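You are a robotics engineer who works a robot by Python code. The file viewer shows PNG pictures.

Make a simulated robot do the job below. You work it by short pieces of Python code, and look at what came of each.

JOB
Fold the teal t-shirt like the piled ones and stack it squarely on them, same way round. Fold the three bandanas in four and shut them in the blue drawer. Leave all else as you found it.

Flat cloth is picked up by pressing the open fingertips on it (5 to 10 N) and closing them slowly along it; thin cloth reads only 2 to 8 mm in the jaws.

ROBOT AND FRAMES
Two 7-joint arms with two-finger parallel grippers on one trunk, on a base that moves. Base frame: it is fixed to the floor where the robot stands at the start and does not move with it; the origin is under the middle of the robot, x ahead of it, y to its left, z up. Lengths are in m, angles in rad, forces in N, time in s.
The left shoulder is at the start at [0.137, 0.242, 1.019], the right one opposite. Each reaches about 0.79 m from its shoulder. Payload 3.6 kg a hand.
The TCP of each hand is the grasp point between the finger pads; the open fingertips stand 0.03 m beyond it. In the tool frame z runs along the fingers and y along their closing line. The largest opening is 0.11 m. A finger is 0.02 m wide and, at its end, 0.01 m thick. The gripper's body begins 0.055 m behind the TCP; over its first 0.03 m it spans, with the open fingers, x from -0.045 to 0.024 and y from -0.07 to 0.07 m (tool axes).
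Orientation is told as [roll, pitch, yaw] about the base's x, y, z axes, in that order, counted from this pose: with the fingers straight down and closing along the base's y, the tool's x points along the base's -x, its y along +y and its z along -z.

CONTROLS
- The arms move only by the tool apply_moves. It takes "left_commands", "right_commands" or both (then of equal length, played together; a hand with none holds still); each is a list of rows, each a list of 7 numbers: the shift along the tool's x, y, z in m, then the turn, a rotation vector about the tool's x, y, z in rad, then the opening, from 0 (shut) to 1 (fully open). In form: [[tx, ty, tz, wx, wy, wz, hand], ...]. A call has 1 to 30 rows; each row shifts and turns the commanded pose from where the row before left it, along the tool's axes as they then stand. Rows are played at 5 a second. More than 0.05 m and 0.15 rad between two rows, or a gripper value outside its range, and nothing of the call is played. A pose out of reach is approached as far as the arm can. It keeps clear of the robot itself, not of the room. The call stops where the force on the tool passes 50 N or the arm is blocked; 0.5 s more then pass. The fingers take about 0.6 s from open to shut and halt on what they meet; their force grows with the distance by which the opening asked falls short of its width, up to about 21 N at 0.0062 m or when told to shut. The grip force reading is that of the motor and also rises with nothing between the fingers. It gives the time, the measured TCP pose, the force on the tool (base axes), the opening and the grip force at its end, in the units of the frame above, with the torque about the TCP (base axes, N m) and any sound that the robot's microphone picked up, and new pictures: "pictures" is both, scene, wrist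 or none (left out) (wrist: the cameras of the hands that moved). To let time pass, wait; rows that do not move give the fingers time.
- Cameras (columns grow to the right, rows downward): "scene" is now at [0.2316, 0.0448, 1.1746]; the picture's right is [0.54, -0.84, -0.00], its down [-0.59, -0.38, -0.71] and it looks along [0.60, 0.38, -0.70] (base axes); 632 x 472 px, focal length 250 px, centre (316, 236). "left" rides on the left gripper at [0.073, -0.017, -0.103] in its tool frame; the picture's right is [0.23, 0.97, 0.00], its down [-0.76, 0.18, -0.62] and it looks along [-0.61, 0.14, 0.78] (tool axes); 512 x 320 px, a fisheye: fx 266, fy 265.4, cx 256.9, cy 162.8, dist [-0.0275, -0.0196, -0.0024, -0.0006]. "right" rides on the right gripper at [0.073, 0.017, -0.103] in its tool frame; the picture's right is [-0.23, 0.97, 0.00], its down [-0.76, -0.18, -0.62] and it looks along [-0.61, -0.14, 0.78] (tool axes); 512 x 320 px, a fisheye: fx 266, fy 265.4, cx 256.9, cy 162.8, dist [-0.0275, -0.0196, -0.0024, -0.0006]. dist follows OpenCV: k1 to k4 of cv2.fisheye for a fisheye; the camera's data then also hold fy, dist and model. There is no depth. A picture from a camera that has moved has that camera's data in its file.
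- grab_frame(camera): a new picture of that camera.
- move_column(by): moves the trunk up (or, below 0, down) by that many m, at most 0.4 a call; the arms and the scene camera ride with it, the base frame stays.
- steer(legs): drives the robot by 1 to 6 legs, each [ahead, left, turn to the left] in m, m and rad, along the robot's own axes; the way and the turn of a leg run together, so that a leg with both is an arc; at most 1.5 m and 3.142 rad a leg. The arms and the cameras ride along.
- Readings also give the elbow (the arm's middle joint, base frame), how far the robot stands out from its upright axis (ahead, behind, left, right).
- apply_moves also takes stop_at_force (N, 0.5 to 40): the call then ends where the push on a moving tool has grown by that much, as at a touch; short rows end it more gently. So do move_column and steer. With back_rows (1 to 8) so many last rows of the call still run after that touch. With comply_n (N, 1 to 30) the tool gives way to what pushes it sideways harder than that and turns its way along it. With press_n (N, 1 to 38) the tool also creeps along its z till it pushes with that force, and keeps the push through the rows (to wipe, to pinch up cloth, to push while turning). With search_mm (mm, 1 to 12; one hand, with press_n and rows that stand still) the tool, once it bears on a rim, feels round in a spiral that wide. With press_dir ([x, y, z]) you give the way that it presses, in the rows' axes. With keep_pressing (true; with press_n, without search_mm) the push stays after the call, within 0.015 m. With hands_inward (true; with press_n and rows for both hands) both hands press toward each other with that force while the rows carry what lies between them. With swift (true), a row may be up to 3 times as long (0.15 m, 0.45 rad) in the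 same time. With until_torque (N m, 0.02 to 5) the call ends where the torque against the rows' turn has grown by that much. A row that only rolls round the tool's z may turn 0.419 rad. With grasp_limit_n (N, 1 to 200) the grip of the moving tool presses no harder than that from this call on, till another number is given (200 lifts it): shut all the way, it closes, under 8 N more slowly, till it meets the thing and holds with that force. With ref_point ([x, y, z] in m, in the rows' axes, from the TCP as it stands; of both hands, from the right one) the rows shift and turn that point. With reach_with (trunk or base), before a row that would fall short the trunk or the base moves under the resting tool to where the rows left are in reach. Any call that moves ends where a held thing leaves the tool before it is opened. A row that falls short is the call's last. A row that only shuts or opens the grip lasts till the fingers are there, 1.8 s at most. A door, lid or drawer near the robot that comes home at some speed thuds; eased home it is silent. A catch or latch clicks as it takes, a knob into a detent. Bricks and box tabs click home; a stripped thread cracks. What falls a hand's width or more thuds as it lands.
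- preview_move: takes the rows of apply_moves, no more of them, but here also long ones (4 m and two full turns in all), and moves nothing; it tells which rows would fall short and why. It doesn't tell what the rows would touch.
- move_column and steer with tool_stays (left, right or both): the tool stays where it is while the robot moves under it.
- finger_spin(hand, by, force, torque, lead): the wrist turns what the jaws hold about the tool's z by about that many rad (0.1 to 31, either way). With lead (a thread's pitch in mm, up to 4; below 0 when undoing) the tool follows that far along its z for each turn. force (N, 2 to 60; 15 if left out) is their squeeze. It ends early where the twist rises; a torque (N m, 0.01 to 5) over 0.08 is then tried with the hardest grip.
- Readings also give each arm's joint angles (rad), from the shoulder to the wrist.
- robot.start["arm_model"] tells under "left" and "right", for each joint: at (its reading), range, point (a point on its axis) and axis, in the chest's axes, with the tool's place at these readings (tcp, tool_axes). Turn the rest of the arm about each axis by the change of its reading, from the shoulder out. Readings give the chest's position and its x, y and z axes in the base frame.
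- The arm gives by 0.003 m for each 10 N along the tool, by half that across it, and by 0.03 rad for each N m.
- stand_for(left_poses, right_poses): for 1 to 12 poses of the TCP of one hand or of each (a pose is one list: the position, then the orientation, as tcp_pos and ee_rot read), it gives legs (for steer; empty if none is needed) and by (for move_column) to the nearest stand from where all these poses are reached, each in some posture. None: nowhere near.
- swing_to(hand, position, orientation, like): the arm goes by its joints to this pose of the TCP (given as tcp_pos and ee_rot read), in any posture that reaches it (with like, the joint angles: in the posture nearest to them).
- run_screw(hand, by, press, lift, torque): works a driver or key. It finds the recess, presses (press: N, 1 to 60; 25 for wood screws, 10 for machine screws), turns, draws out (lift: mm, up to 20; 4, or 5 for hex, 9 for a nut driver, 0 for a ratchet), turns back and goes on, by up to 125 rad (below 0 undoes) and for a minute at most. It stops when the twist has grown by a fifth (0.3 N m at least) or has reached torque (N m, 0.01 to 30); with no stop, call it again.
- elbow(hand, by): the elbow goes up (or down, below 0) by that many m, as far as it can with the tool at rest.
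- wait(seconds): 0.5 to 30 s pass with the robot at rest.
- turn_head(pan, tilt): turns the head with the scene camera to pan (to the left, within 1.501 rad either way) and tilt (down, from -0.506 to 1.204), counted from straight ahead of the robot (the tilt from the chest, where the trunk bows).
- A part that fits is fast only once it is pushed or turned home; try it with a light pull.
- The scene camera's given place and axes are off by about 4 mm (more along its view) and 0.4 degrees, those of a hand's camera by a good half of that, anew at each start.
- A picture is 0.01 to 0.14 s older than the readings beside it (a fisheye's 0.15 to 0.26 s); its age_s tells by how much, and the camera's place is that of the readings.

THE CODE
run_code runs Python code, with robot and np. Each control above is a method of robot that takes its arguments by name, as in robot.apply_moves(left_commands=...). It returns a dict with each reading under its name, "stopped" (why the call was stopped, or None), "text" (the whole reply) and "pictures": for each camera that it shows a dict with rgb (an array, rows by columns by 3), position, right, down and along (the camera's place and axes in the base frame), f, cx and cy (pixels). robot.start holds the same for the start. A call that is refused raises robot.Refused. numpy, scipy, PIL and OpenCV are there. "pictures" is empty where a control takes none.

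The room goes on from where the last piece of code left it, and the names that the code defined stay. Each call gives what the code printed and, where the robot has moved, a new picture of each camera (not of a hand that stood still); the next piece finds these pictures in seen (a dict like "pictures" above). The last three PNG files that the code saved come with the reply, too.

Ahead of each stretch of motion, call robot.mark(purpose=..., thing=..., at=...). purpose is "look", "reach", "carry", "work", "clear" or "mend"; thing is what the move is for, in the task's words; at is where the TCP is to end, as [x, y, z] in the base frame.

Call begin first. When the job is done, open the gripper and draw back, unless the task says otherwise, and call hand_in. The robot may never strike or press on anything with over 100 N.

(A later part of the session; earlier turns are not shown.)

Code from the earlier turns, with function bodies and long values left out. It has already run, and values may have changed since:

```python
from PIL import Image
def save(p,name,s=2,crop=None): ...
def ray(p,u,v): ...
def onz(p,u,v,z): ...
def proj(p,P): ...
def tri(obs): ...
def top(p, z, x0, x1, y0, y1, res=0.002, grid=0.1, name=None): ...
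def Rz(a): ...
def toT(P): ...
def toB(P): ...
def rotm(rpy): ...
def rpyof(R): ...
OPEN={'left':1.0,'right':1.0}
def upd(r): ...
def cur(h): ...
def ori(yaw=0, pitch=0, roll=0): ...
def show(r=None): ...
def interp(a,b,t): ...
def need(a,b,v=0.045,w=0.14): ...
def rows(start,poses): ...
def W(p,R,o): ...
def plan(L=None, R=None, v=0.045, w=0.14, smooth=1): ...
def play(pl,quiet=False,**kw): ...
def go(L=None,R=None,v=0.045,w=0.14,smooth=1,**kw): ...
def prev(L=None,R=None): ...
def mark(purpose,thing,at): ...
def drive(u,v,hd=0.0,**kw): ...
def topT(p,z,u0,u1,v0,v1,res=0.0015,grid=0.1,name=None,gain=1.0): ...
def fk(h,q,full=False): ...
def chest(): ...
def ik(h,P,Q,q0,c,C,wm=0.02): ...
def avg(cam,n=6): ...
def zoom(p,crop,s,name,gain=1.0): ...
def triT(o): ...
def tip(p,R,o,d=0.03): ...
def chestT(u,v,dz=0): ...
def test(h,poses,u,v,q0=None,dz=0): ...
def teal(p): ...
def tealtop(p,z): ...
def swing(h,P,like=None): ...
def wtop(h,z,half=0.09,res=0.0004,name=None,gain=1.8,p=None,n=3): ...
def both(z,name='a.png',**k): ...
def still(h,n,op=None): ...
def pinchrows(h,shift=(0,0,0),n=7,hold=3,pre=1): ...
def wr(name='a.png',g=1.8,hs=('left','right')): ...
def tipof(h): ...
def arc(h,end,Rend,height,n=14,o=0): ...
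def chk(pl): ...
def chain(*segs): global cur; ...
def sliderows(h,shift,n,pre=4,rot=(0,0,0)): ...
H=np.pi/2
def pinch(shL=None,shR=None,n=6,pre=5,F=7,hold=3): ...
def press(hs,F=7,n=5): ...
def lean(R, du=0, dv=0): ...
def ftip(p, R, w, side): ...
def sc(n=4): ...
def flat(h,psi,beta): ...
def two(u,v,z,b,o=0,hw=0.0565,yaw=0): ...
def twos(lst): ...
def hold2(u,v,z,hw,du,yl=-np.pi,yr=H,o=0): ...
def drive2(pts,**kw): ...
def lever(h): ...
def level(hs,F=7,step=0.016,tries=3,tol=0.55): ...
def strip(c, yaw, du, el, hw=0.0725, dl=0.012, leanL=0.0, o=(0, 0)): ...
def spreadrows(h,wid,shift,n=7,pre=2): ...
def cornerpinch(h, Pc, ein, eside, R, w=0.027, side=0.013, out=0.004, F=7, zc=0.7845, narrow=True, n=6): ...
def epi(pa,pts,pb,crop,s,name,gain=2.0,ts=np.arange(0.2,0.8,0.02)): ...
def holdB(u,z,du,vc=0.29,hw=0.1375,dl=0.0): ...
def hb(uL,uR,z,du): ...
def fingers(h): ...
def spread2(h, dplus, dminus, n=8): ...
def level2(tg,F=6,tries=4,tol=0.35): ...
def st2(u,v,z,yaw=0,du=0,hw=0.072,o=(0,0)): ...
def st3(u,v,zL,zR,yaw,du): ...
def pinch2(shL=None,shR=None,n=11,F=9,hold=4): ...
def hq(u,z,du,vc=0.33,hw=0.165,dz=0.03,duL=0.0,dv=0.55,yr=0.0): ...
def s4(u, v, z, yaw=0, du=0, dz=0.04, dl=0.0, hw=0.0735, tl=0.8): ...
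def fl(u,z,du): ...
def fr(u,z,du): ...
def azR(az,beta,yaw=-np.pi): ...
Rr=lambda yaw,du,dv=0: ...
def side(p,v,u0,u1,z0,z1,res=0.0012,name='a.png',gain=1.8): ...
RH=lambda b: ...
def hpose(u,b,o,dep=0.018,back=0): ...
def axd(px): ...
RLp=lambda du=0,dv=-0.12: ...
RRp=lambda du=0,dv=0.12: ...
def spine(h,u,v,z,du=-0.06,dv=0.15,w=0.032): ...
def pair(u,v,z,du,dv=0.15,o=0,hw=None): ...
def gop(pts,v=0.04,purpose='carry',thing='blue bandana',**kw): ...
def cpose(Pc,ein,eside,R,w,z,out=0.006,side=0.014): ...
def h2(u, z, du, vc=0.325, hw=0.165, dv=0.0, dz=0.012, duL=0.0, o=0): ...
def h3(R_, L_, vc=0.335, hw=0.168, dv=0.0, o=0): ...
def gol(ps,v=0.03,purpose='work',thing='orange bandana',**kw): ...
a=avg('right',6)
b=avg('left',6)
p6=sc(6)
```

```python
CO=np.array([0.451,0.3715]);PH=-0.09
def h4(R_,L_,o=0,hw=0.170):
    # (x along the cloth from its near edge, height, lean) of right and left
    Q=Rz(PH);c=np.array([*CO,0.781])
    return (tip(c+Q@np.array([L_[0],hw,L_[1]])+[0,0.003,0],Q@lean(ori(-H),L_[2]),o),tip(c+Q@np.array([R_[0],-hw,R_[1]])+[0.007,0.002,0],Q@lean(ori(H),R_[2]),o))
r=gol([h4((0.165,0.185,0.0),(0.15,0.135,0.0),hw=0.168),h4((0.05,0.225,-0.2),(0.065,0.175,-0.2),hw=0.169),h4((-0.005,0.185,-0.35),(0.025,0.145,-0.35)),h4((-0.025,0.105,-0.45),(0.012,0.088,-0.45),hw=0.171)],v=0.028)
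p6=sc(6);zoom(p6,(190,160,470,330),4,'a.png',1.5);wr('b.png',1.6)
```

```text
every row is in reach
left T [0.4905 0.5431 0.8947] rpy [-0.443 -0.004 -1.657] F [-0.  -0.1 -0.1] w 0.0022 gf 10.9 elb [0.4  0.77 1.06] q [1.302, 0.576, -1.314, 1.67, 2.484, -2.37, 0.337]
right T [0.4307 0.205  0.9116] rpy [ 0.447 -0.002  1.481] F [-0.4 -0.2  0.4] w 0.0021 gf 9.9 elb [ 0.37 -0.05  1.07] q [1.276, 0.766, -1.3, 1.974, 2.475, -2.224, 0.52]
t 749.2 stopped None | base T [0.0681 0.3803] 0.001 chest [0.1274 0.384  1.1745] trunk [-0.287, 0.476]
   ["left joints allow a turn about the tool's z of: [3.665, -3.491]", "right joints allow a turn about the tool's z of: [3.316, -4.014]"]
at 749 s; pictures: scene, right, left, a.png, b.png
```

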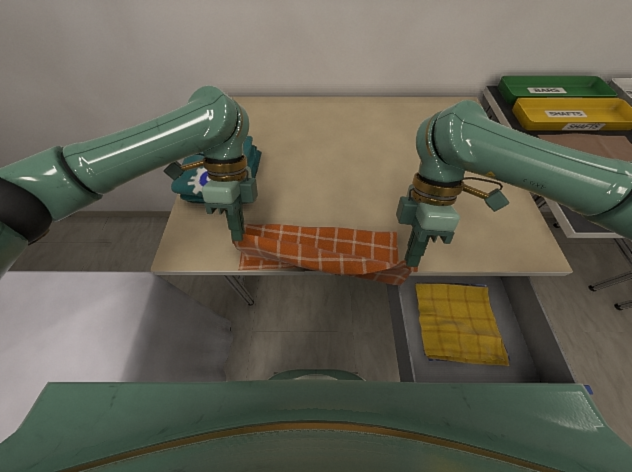

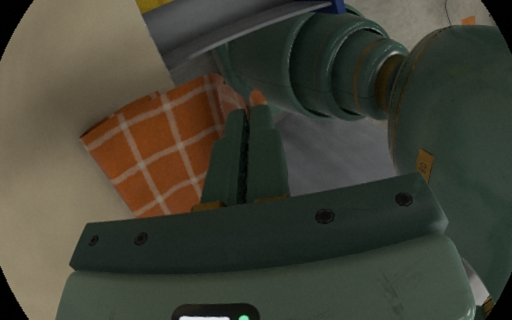

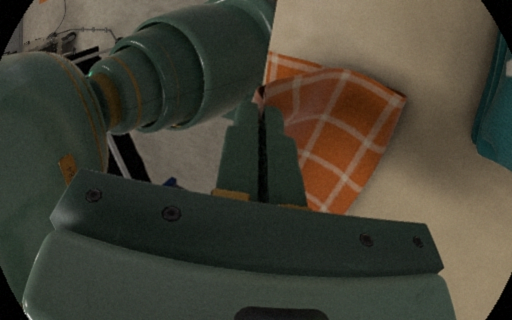

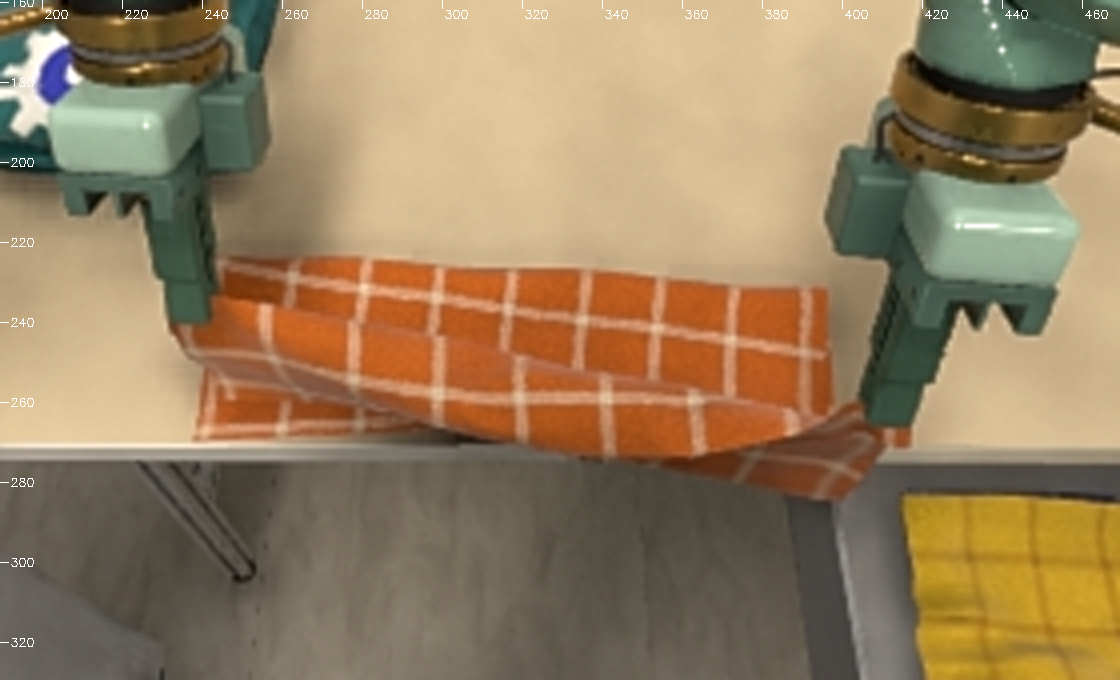

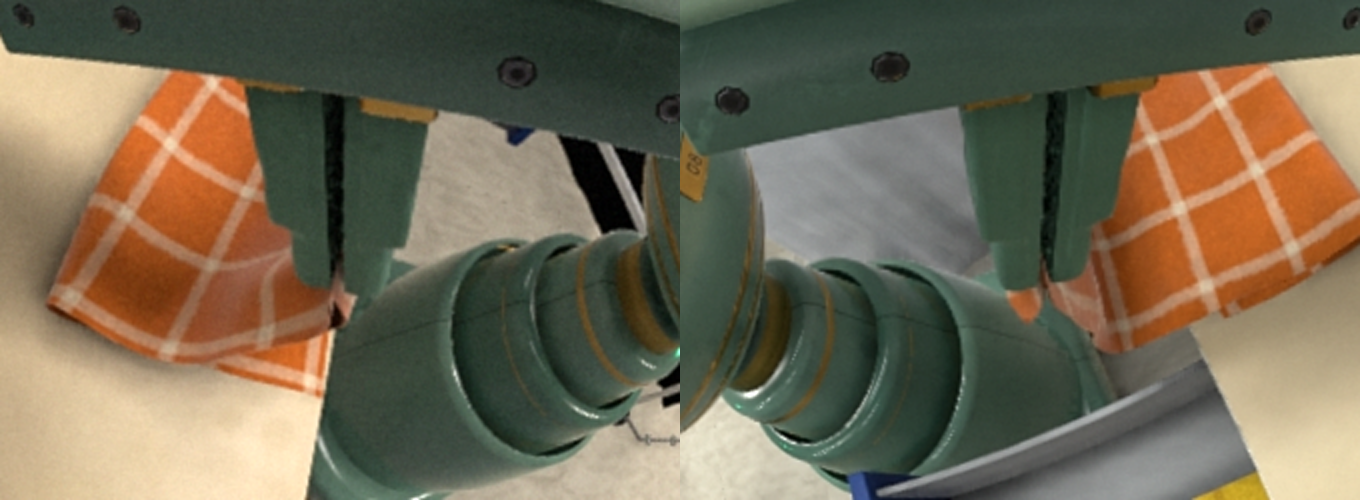

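```python
a=avg('right',6);b=avg('left',6)
Image.fromarray(np.hstack([topT(b,0.782,0.38,0.66,0.42,0.60,0.0003,0.02,None,1.9),topT(a,0.782,0.38,0.66,0.12,0.30,0.0003,0.02,None,1.6)])).save('b.png')
zoom(p6,(225,215,325,290),10,'c.png',1.7);zoom(p6,(325,215,425,290),10,'a.png',1.7)
```

```text
at 749 s; pictures: b.png, c.png, a.png
```

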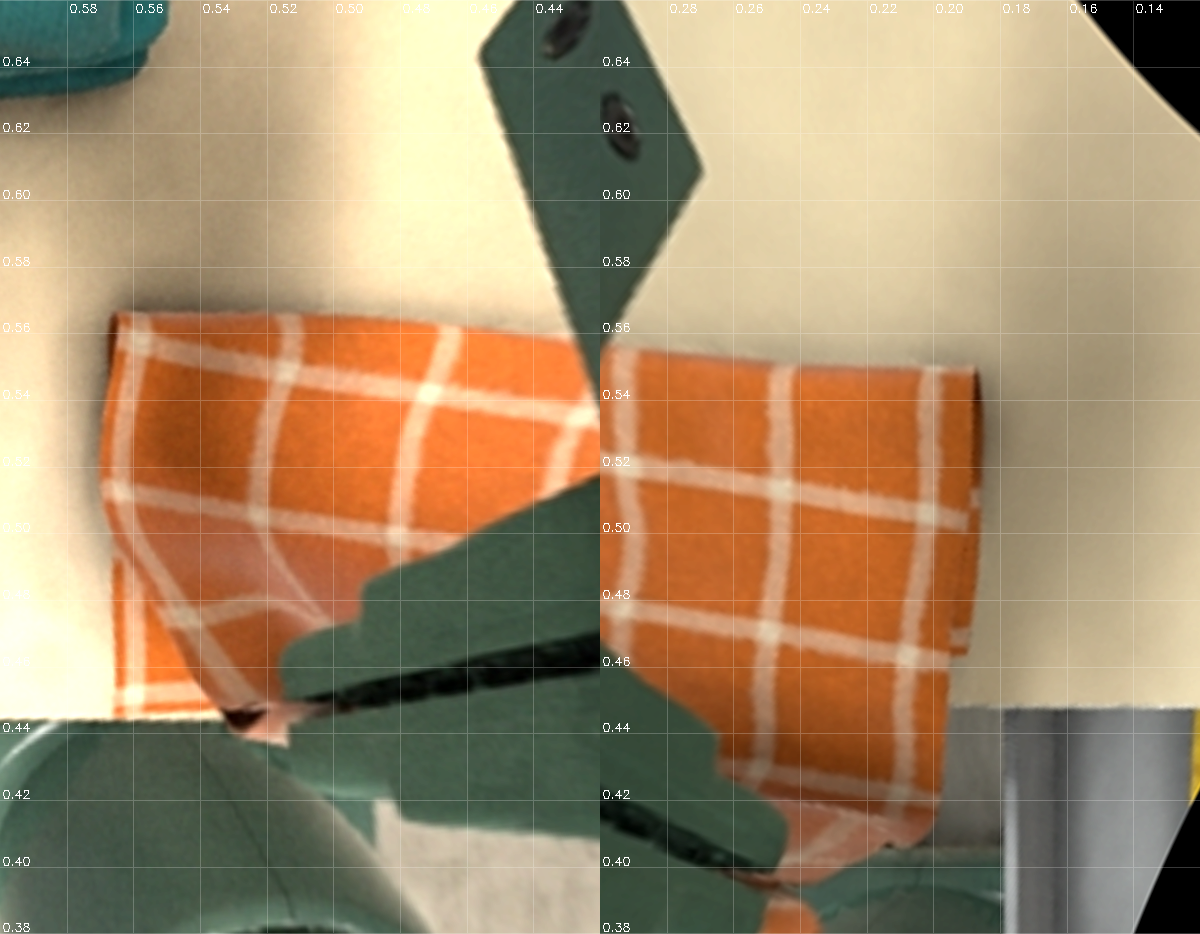

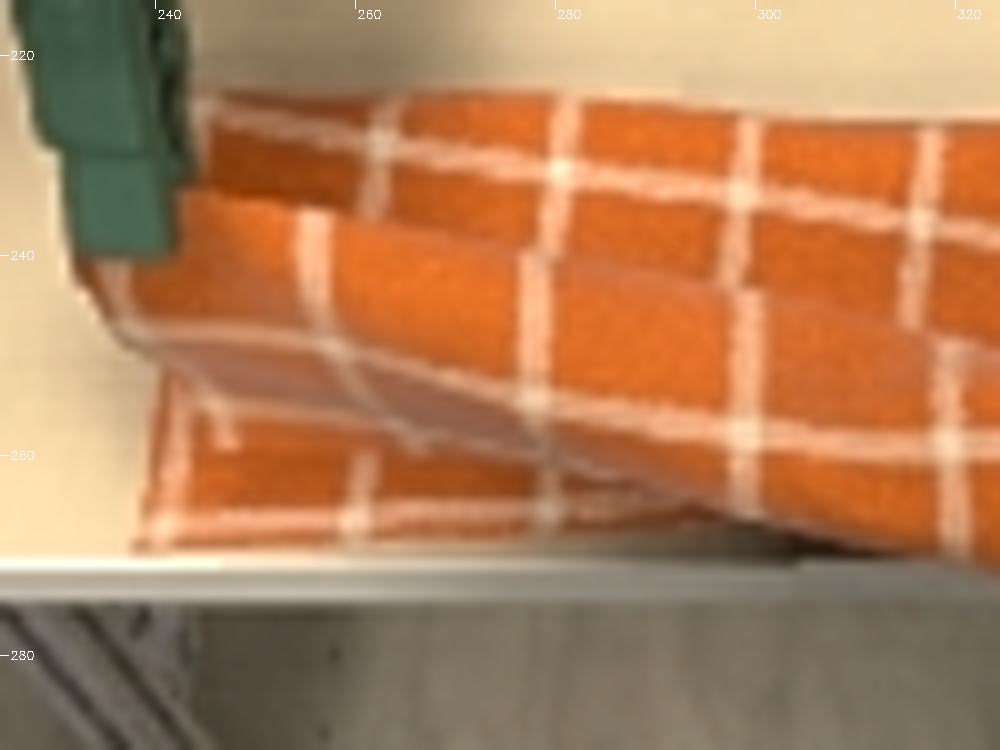

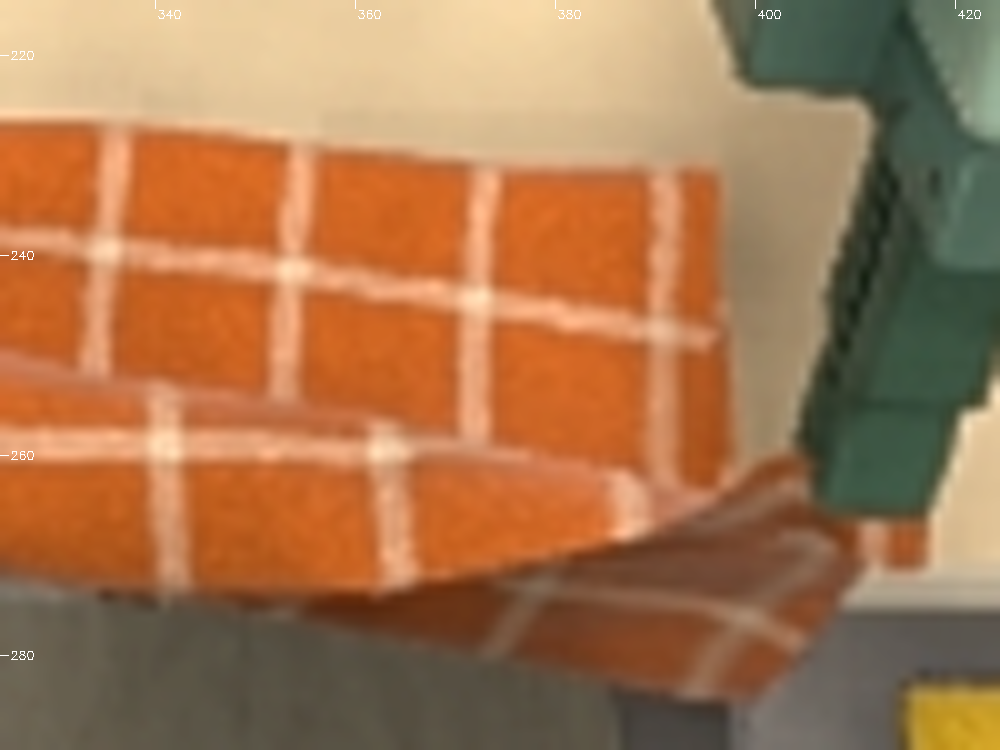

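```python
r=gol([h3((0.48,0.955,-0.3),(0.52,0.915,-0.3),vc=0.368,hw=0.168),h3((0.62,0.945,0.0),(0.61,0.895,0.0),vc=0.355,hw=0.169),h3((0.71,0.895,0.2),(0.685,0.845,0.15),vc=0.343,hw=0.169),h3((0.745,0.84,0.3),(0.716,0.795,0.2),vc=0.34,hw=0.169)],v=0.028,purpose='mend')
p6=sc(6);topT(p6,0.782,0.36,0.84,0.08,0.60,0.0005,0.05,'a.png',1.4);wr('b.png',1.6)
```

```text
every row is in reach
left T [0.7104 0.5088 0.8238] rpy [ 0.199  0.002 -1.574] F [ 0.1 -0.5 -0.1] w 0.0022 gf 11.4 elb [0.42 0.65 1.02] q [1.185, 0.168, -0.983, 0.941, 1.274, -1.719, -0.442]
right T [0.7434 0.1703 0.8692] rpy [-0.3   -0.002  1.569] F [-0.3  0.1  0.1] w 0.0021 gf 9.3 elb [0.42 0.06 1.03] q [1.203, 0.323, -0.853, 1.007, 1.257, -1.709, -0.593]
t 753.1 stopped None | base T [0.0681 0.3803] 0.001 chest [0.1277 0.3839 1.1739] trunk [-0.287, 0.476]
   ["left joints allow a turn about the tool's z of: [2.443, -4.014]", "right joints allow a turn about the tool's z of: [4.363, -2.443]"]
at 753 s; pictures: scene, right, left, a.png, b.png
```

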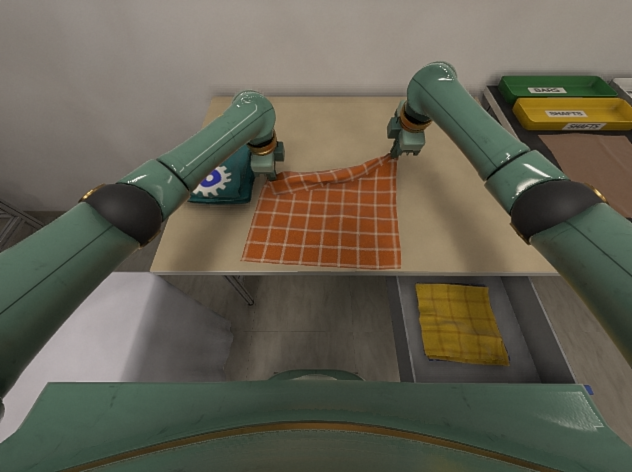

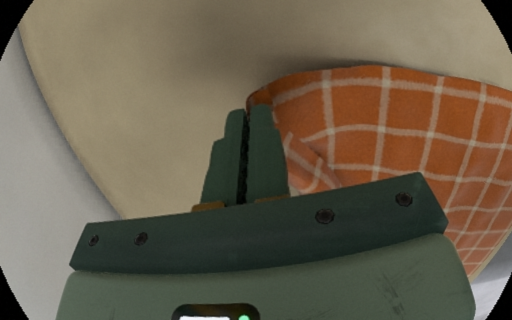

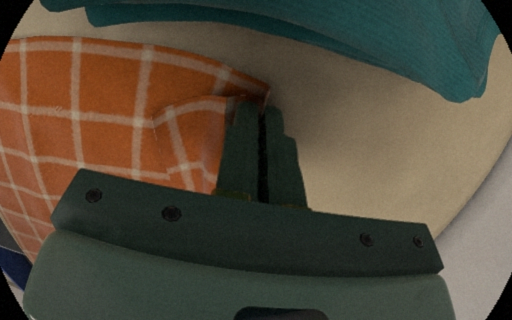

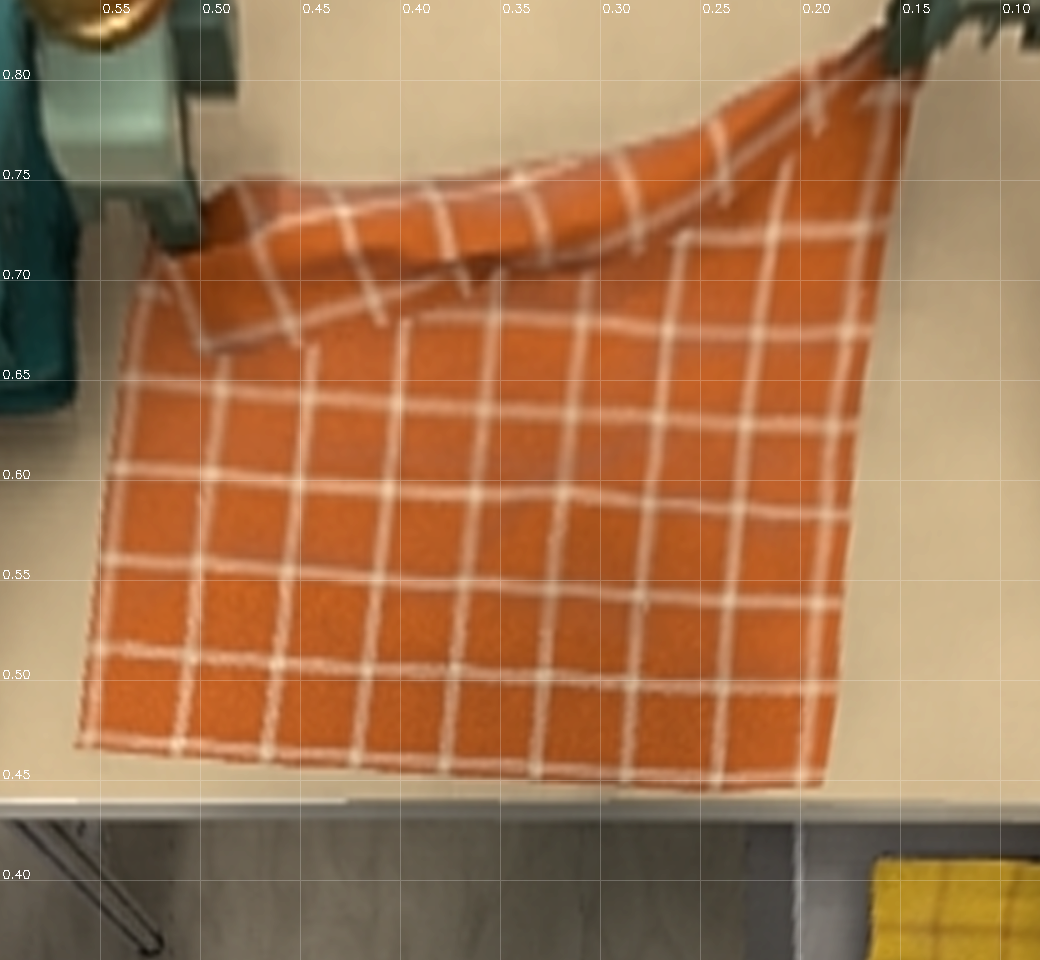

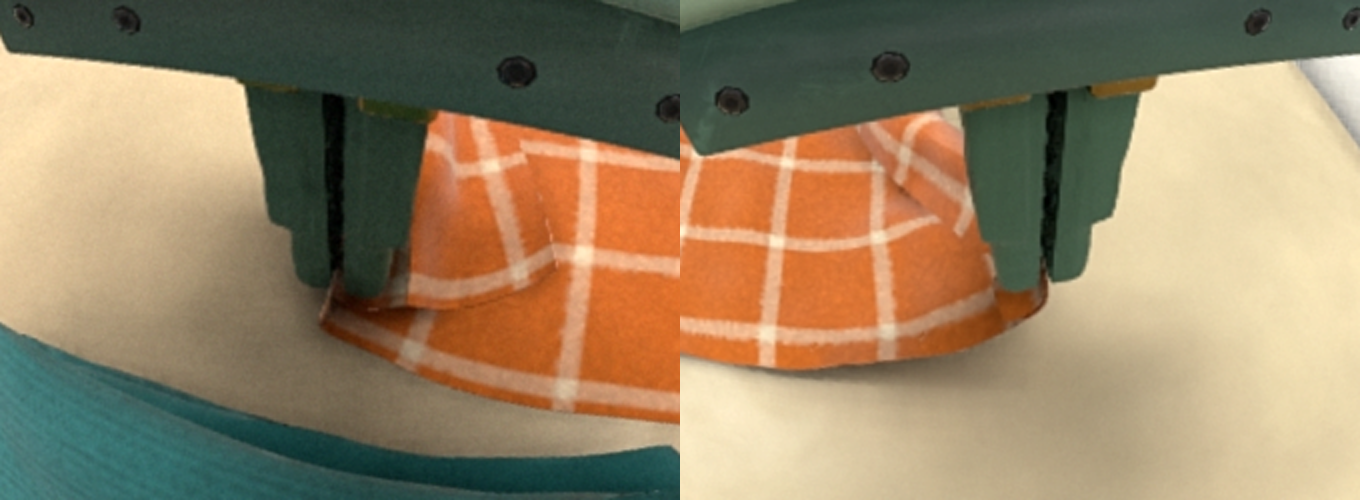

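```python
Rq=lean(ori(-H+0.12),0.0,-0.12)
ps=[tip([0.713,0.513,0.785],Rq,0)]
print(prev([tip([0.713,0.513,0.778],Rq,0)],None)['text'][:0])
if chk(plan(ps,None)):
    mark('clear','orange bandana',ps[0][0]);go(ps,None,v=0.006,quiet=True)
    press(['left'],5,3)
    rw,o=spread2('left',(0,0),(-0.036,-0.005),n=8)
    r=upd(robot.apply_moves(left_commands=rw,press_n=5));OPEN['left']=o;print(r['left_width'],lever('left')[0],fingers('left'))
    P,R,_=cur('left');t=tipof('left')
    mark('reach','orange bandana',[0.66,0.5,0.845])
    go([tip(t+[0,0,0.02],R,o),tip([0.655,0.49,0.815],lean(ori(-H+0.2),0,-0.05),0.035/0.11)],None,v=0.02)
    wtop('left',0.784,half=0.08,res=0.00025,name='a.png',gain=1.9);wr('b.png',1.8,('left',))
```

```text
every row is in reach

every row is in reach
{'left': (array([0.7127, 0.5121, 0.7839]), 3.8)}
0.0362 0.6588647991594445 (array([0.7189, 0.5127, 0.7831]), array([0.6732, 0.5064, 0.7837]))
left T [0.6535 0.492  0.8424] rpy [-0.012 -0.052 -1.369] F [ 0.4 -0.3 -0.1] w 0.0352 gf 0.1 elb [0.41 0.67 1.01] q [1.138, 0.201, -0.915, 1.126, 1.562, -2.068, 0.005]
right T [0.7429 0.1698 0.8686] rpy [-0.3   -0.002  1.569] F [-0.1 -0.2  0.1] w 0.0021 gf 9.5 elb [0.42 0.06 1.03] q [1.201, 0.325, -0.853, 1.011, 1.257, -1.707, -0.593]
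t 758.6 stopped None | base T [0.0681 0.3803] 0.001 chest [0.1277 0.3838 1.1739] trunk [-0.287, 0.476]
   ["left joints allow a turn about the tool's z of: [2.967, -2.967]"]
at 759 s; pictures: scene, left, a.png, b.png
```

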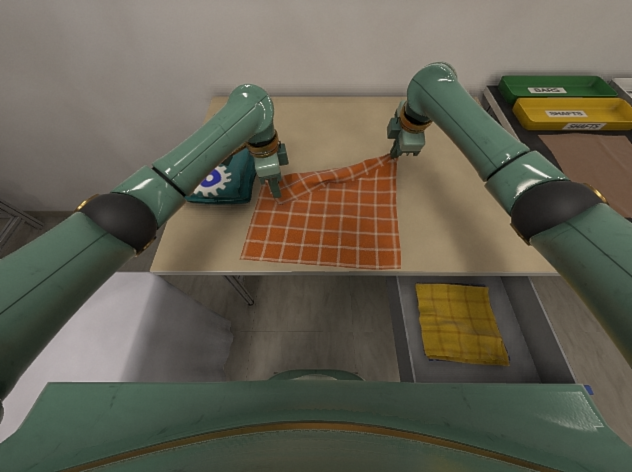

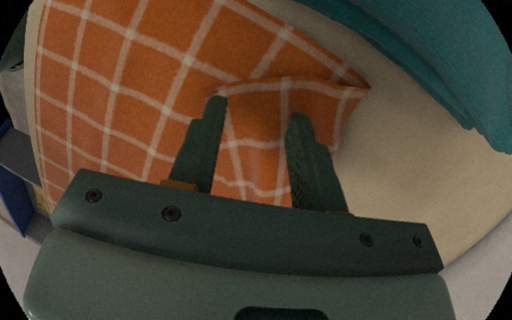

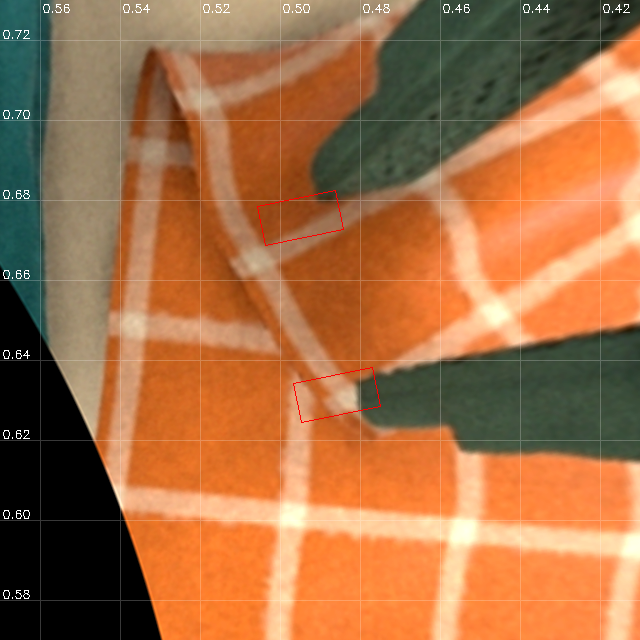

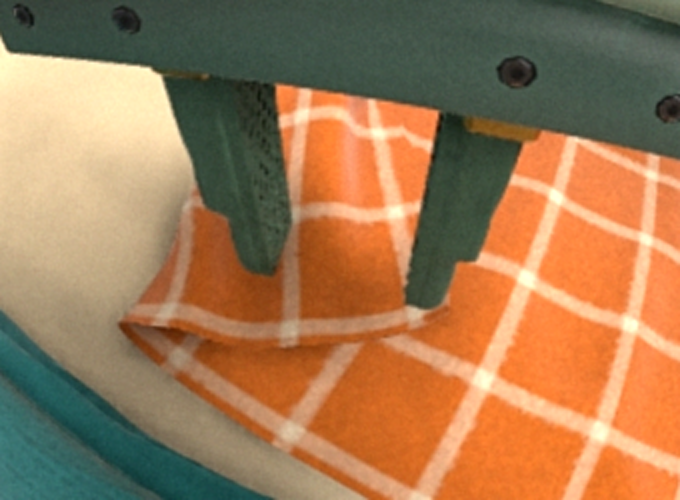

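```python
ein=np.array([0.79,0.613]);es=np.array([0.613,-0.79]);R3=ori(-H+0.66);Pc=(0.621,0.477);w=0.035
Lp=[cpose(Pc,ein,es,R3,w,0.803,out=0.008),cpose(Pc,ein,es,R3,w,0.784,out=0.009)]
pl=chain((Lp[:1],None,0.02),(Lp[1:],None,0.008))
if chk(pl):
    mark('reach','orange bandana',Lp[-1][0]);play(pl,quiet=True)
    r=press(['left'],8,4)
    if r['left_force'][2]<5: r=press(['left'],8,3)
    level2({'left':0.0},F=8,tries=3,tol=0.45)
    wr('b.png',1.8,('left',));wtop('left',0.782,half=0.06,res=0.0002,name='a.png',gain=1.8)
```

```text
every row is in reach
{'left': (array([0.6551, 0.4852, 0.7816]), 8.3)}
levers {'left': 0.55} {'left': 8.3}
levers {'left': -0.01} {'left': 8.1}
at 763 s; pictures: scene, left, b.png, a.png
```

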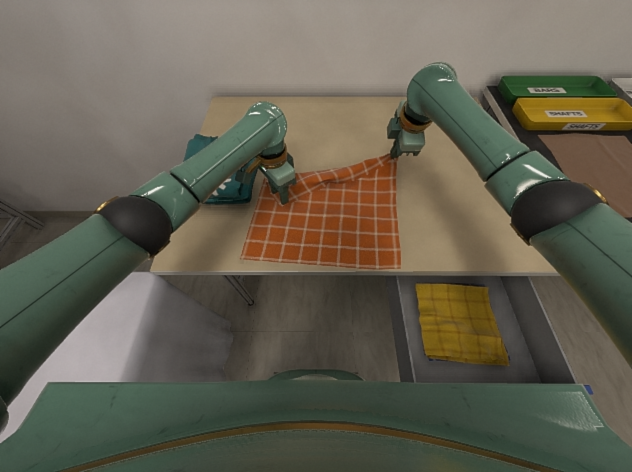

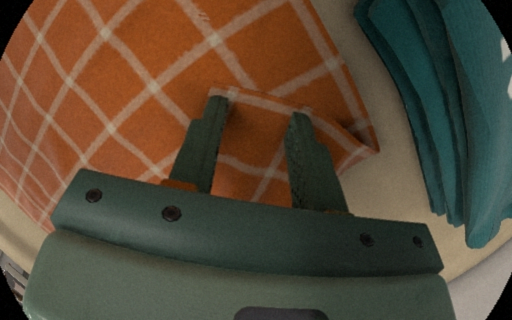

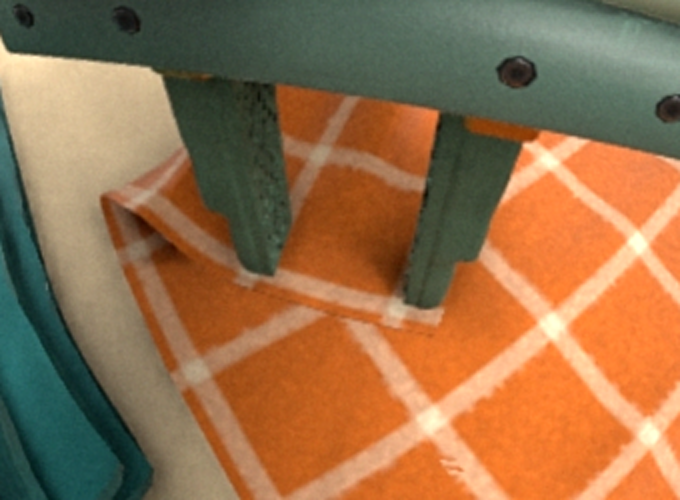

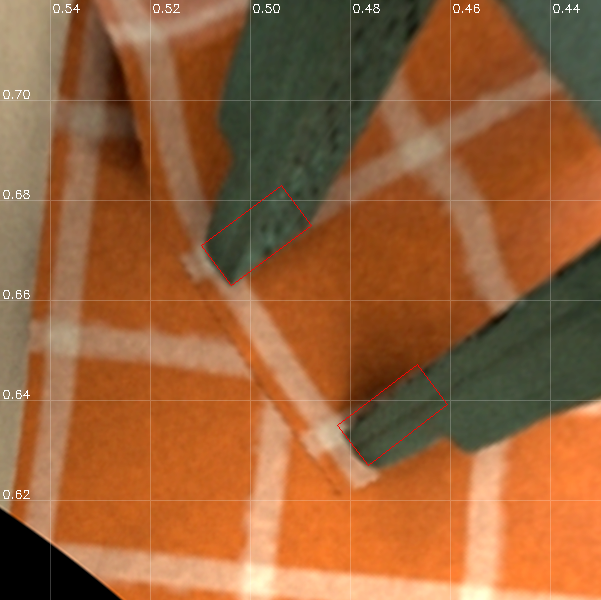

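```python
r=pinch2((0,0,0),None,n=9,F=8)
t=tipof('left');P,R,o=cur('left')
go([tip(t+[0.004,0.003,0.025],R,0)],None,v=0.012);wr('a.png',1.8)
```

```text
left T [0.6556 0.4845 0.8118] rpy [ 0.009  0.005 -0.914] F [0.4 0.1 8.2] w 0.0018 gf 21.0 elb [0.41 0.64 1.01] q [1.127, 0.134, -0.955, 1.011, 1.445, -1.988, 0.403]
right T [0.7424 0.17   0.8689] rpy [-0.302 -0.002  1.569] F [-0.3  0.2  0.2] w 0.0021 gf 9.8 elb [0.42 0.06 1.03] q [1.201, 0.325, -0.853, 1.011, 1.257, -1.707, -0.593]
t 767.0 stopped None | base T [0.0681 0.3804] 0.001 chest [0.1272 0.3839 1.1738] trunk [-0.287, 0.476]
   ["left joints allow a turn about the tool's z of: [3.316, -2.618]"]
left T [0.6588 0.488  0.8334] rpy [ 0.005  0.004 -0.912] F [-0.  -0.5 -0.2] w 0.0018 gf 20.7 elb [0.42 0.65 1.02] q [1.154, 0.15, -0.939, 1.045, 1.504, -2.061, 0.45]
right T [0.7427 0.1702 0.8688] rpy [-0.3   -0.002  1.57 ] F [-0.3 -0.  -0.2] w 0.0021 gf 9.4 elb [0.42 0.06 1.03] q [1.201, 0.325, -0.853, 1.011, 1.257, -1.707, -0.592]
t 768.4 stopped None | base T [0.0681 0.3803] 0.001 chest [0.1279 0.384  1.1738] trunk [-0.287, 0.476]
   ["left joints allow a turn about the tool's z of: [3.316, -2.618]"]
at 768 s; pictures: scene, left, a.png
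```

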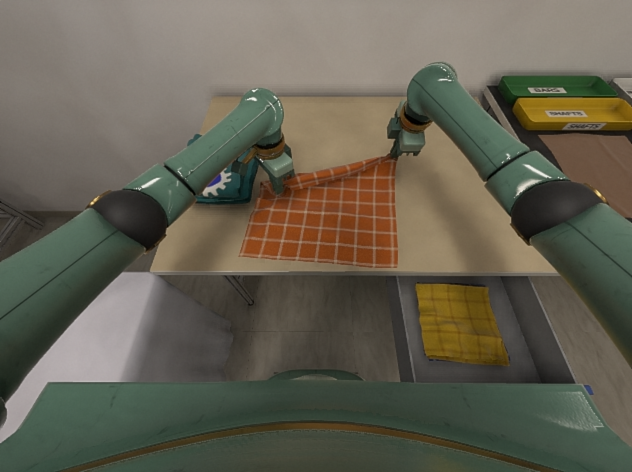

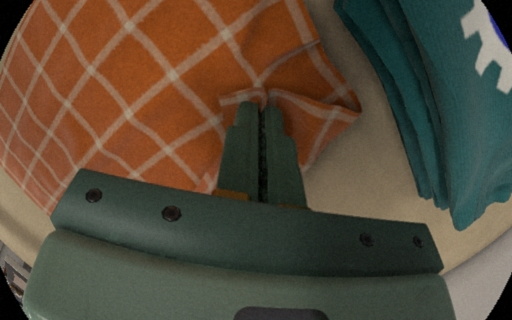

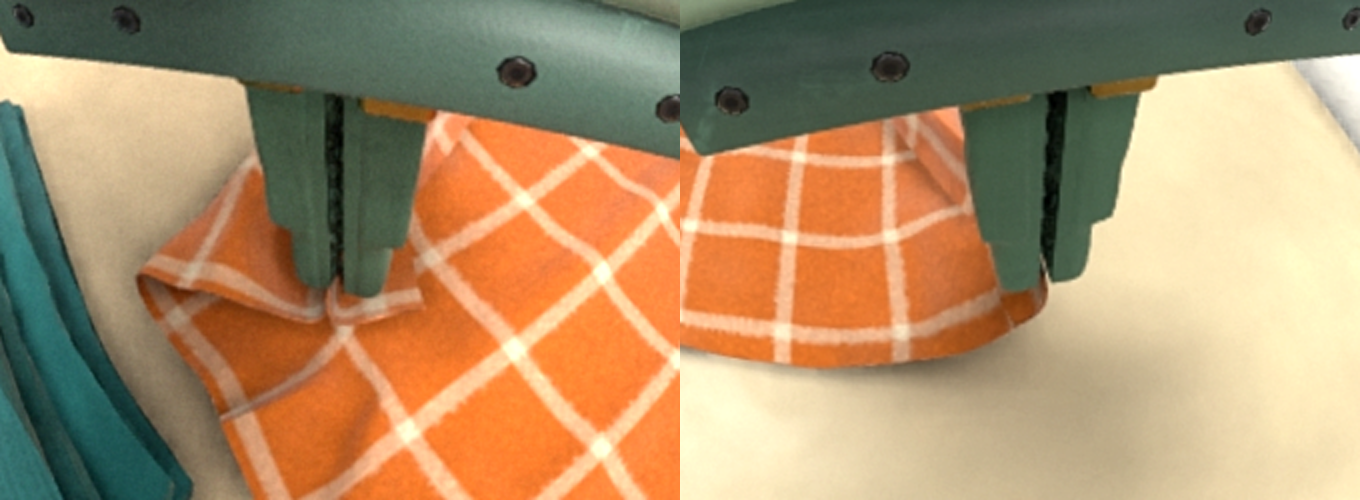

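```python
Lp=[tip([0.675,0.50,0.85],lean(ori(-H+0.35),0.05,0),0)];Rp=[tip([0.735,0.175,0.86],lean(ori(H),0.25),0)]
mark('work','orange bandana',Lp[-1][0]);go(Lp,Rp,v=0.02);wr('a.png',1.8)
```

```text
left T [0.6731 0.5    0.8802] rpy [ 0.051 -0.021 -1.224] F [-0.1 -0.4 -0.1] w 0.0018 gf 21.1 elb [0.43 0.66 1.03] q [1.211, 0.197, -0.915, 1.124, 1.573, -2.138, 0.192]
right T [0.7284 0.1752 0.8891] rpy [-0.248  0.003  1.57 ] F [-0.5  0.2 -0.1] w 0.0021 gf 9.3 elb [0.42 0.06 1.04] q [1.215, 0.337, -0.845, 1.086, 1.354, -1.866, -0.489]
t 769.6 stopped None | base T [0.0681 0.3803] 0.001 chest [0.1279 0.384  1.1738] trunk [-0.287, 0.476]
   ["left joints allow a turn about the tool's z of: [3.142, -2.793]", "right joints allow a turn about the tool's z of: [4.189, -2.443]"]
at 770 s; pictures: scene, right, left, a.png
```

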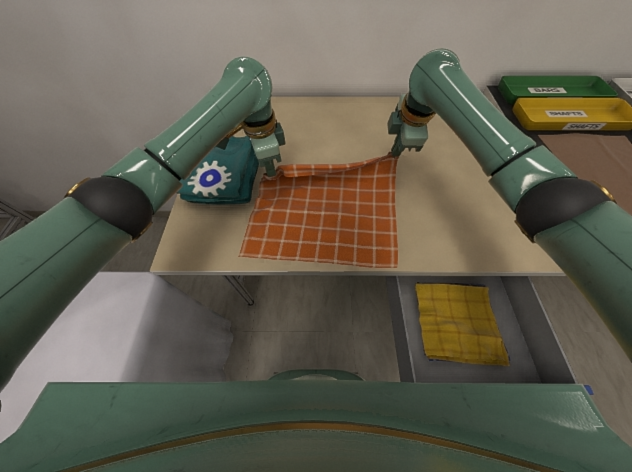

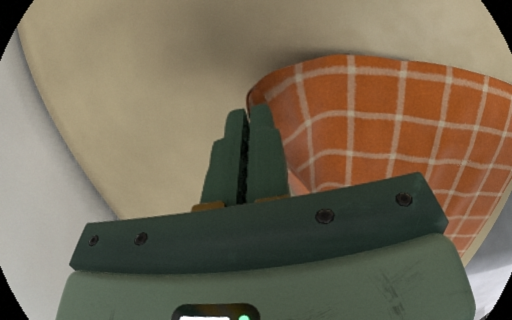

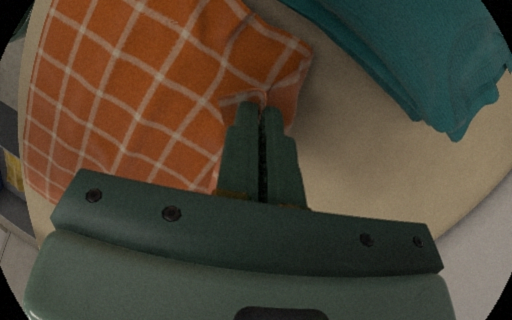

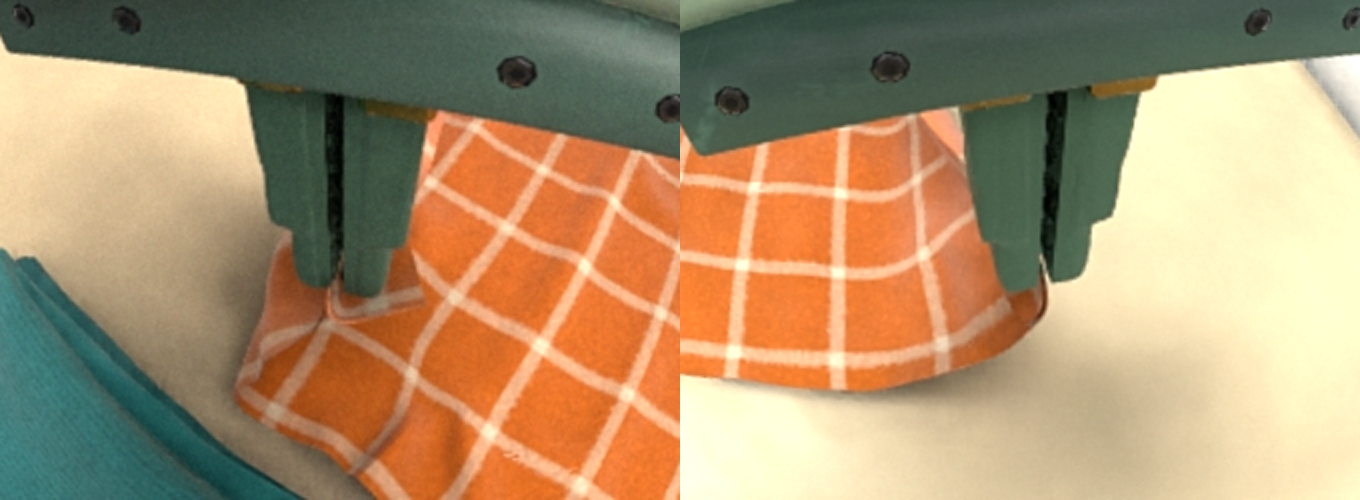

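```python
def h5(u,z,du,vc=0.335,hw=0.168,dv=0.0,o=0): return h3((u,z,du),(u,z,du),vc=vc,hw=hw,dv=dv,o=o)
r=gol([h5(0.66,0.93,0.15,vc=0.338,hw=0.165),h5(0.55,1.05,0.15,dv=0.08,hw=0.166),h5(0.46,1.125,0.12,dv=0.14,hw=0.166),h5(0.40,1.115,0.05,dv=0.16,hw=0.166),h5(0.405,1.078,0.0,dv=0.16,hw=0.166),h5(0.48,1.055,0.0,dv=0.1,hw=0.167),h5(0.60,0.965,0.05,dv=0.03),h5(0.692,0.902,0.14)],v=0.032)
p6=sc(6);topT(p6,0.782,0.36,0.80,0.08,0.60,0.0005,0.05,'a.png',1.4);wr('b.png',1.6)
```

```text
every row is in reach
left T [0.687  0.5034 0.9305] rpy [ 0.138  0.002 -1.573] F [-0.3 -0.4  0.1] w 0.0018 gf 20.5 elb [0.43 0.67 1.05] q [1.271, 0.209, -0.878, 1.189, 1.595, -2.215, -0.101]
right T [0.6938 0.1669 0.9314] rpy [-0.138  0.004  1.573] F [-0.5  0.1 -0.2] w 0.0021 gf 9.6 elb [0.42 0.03 1.07] q [1.307, 0.449, -0.956, 1.232, 1.691, -2.093, -0.274]
t 775.6 stopped None | base T [0.068  0.3803] 0.001 chest [0.1276 0.3841 1.1736] trunk [-0.287, 0.476]
   ["left joints allow a turn about the tool's z of: [2.793, -2.967]", "right joints allow a turn about the tool's z of: [3.316, -2.618]"]
at 776 s; pictures: scene, right, left, a.png, b.png
```

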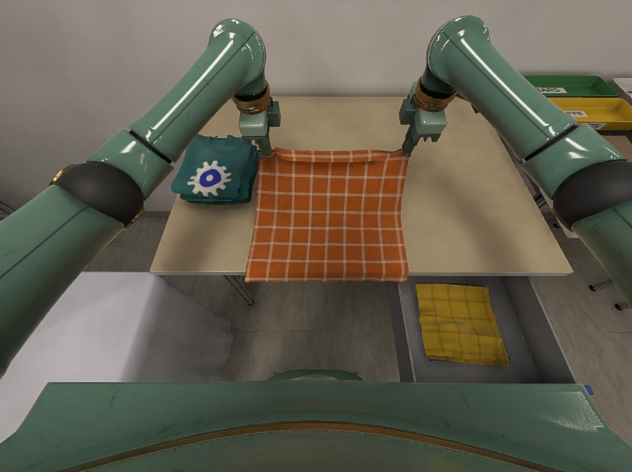

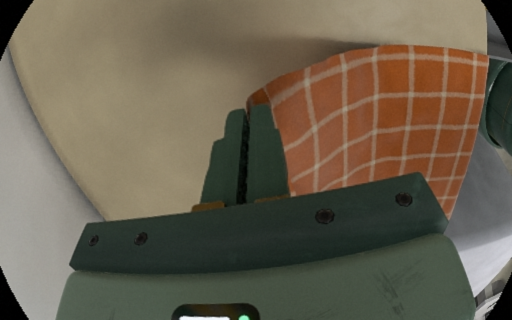

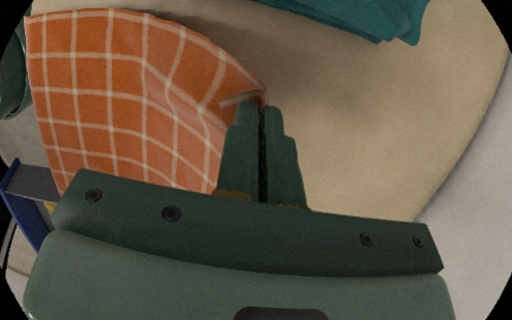

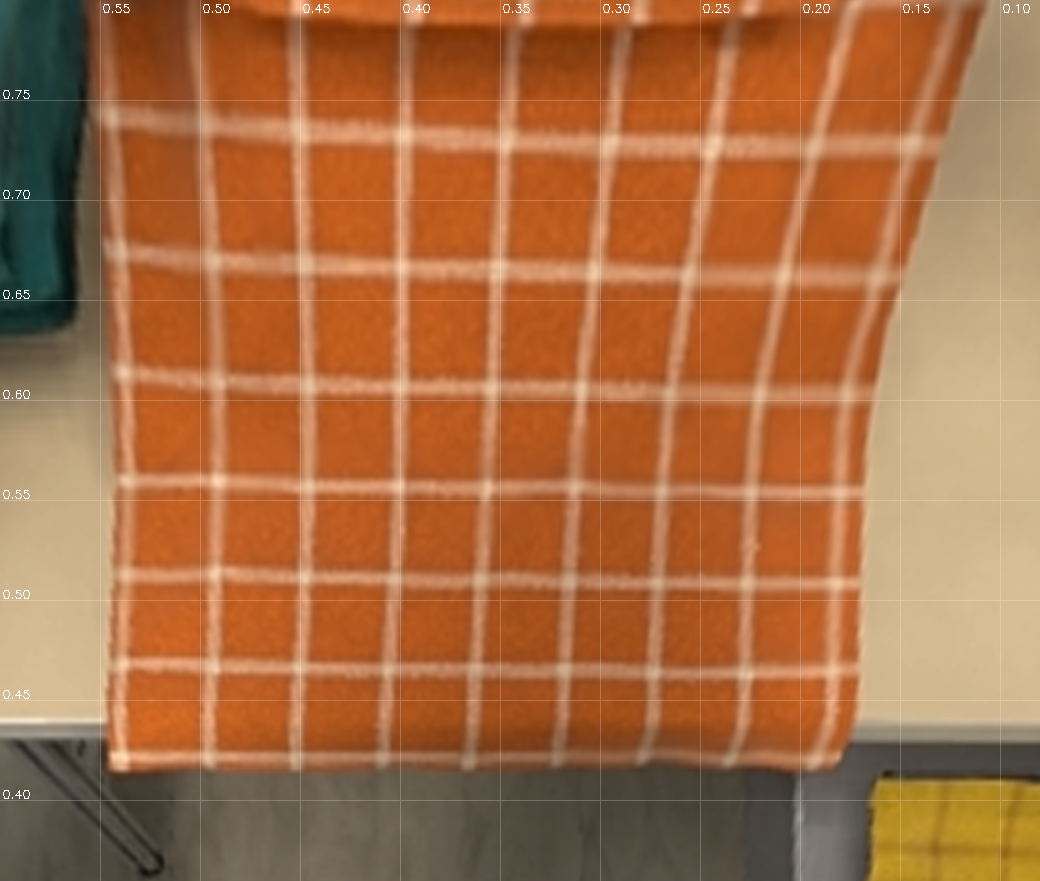

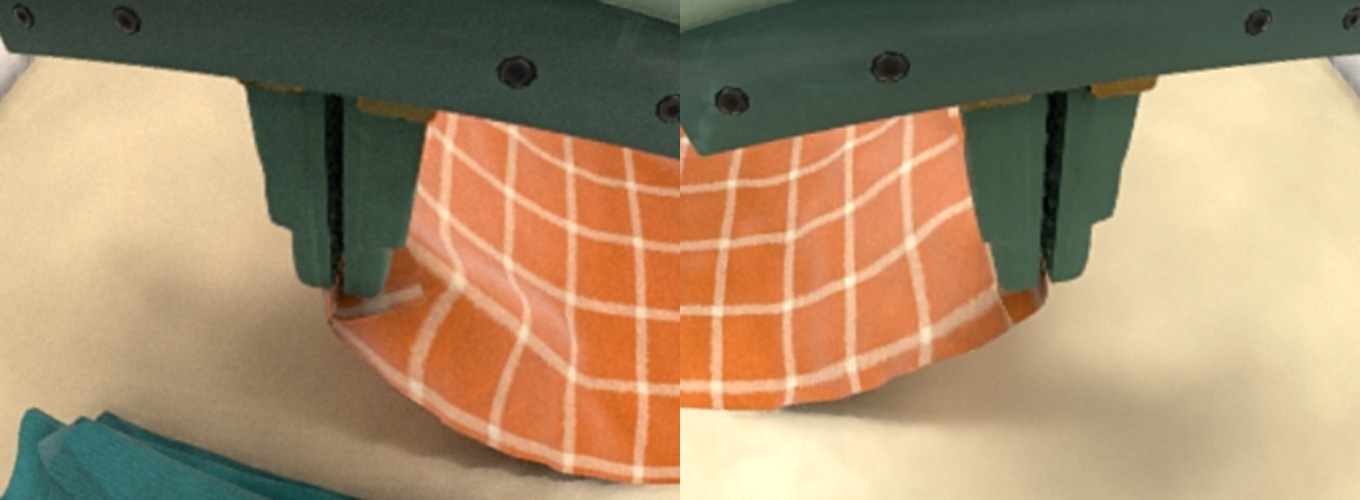

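```python
r=gol([h5(0.711,0.898,0.15,vc=0.345),h5(0.625,0.897,0.0,vc=0.352,hw=0.169),h5(0.548,0.878,-0.2,vc=0.357,hw=0.17),h5(0.492,0.845,-0.3,vc=0.359,hw=0.171),h5(0.471,0.812,-0.25,vc=0.359,hw=0.171)],v=0.025)
p6=sc(6);topT(p6,0.782,0.36,0.70,0.10,0.60,0.0005,0.05,'a.png',1.4)
a=avg('right',6);b=avg('left',6)
Image.fromarray(np.hstack([topT(b,0.782,0.38,0.66,0.42,0.60,0.0003,0.02,None,1.9),topT(a,0.782,0.38,0.66,0.12,0.30,0.0003,0.02,None,1.6)])).save('b.png')
```

```text
every row is in reach
left T [0.4793 0.5289 0.8418] rpy [-0.255 -0.002 -1.566] F [ 0.1 -0.3 -0.2] w 0.0018 gf 21.5 elb [0.36 0.77 1.  ] q [1.007, 0.555, -1.1, 1.808, 2.096, -2.346, 0.415]
right T [0.4858 0.1887 0.8404] rpy [ 0.248 -0.005  1.566] F [-0.3  0.6  0.3] w 0.0021 gf 9.7 elb [ 0.35 -0.04  1.02] q [1.059, 0.705, -1.159, 1.822, 2.065, -2.197, 0.229]
t 779.3 stopped None | base T [0.0681 0.3803] 0.001 chest [0.128  0.384  1.1735] trunk [-0.287, 0.476]
   ["left joints allow a turn about the tool's z of: [3.665, -2.793]", "right joints allow a turn about the tool's z of: [2.967, -3.491]"]
at 779 s; pictures: scene, right, left, a.png, b.png
```

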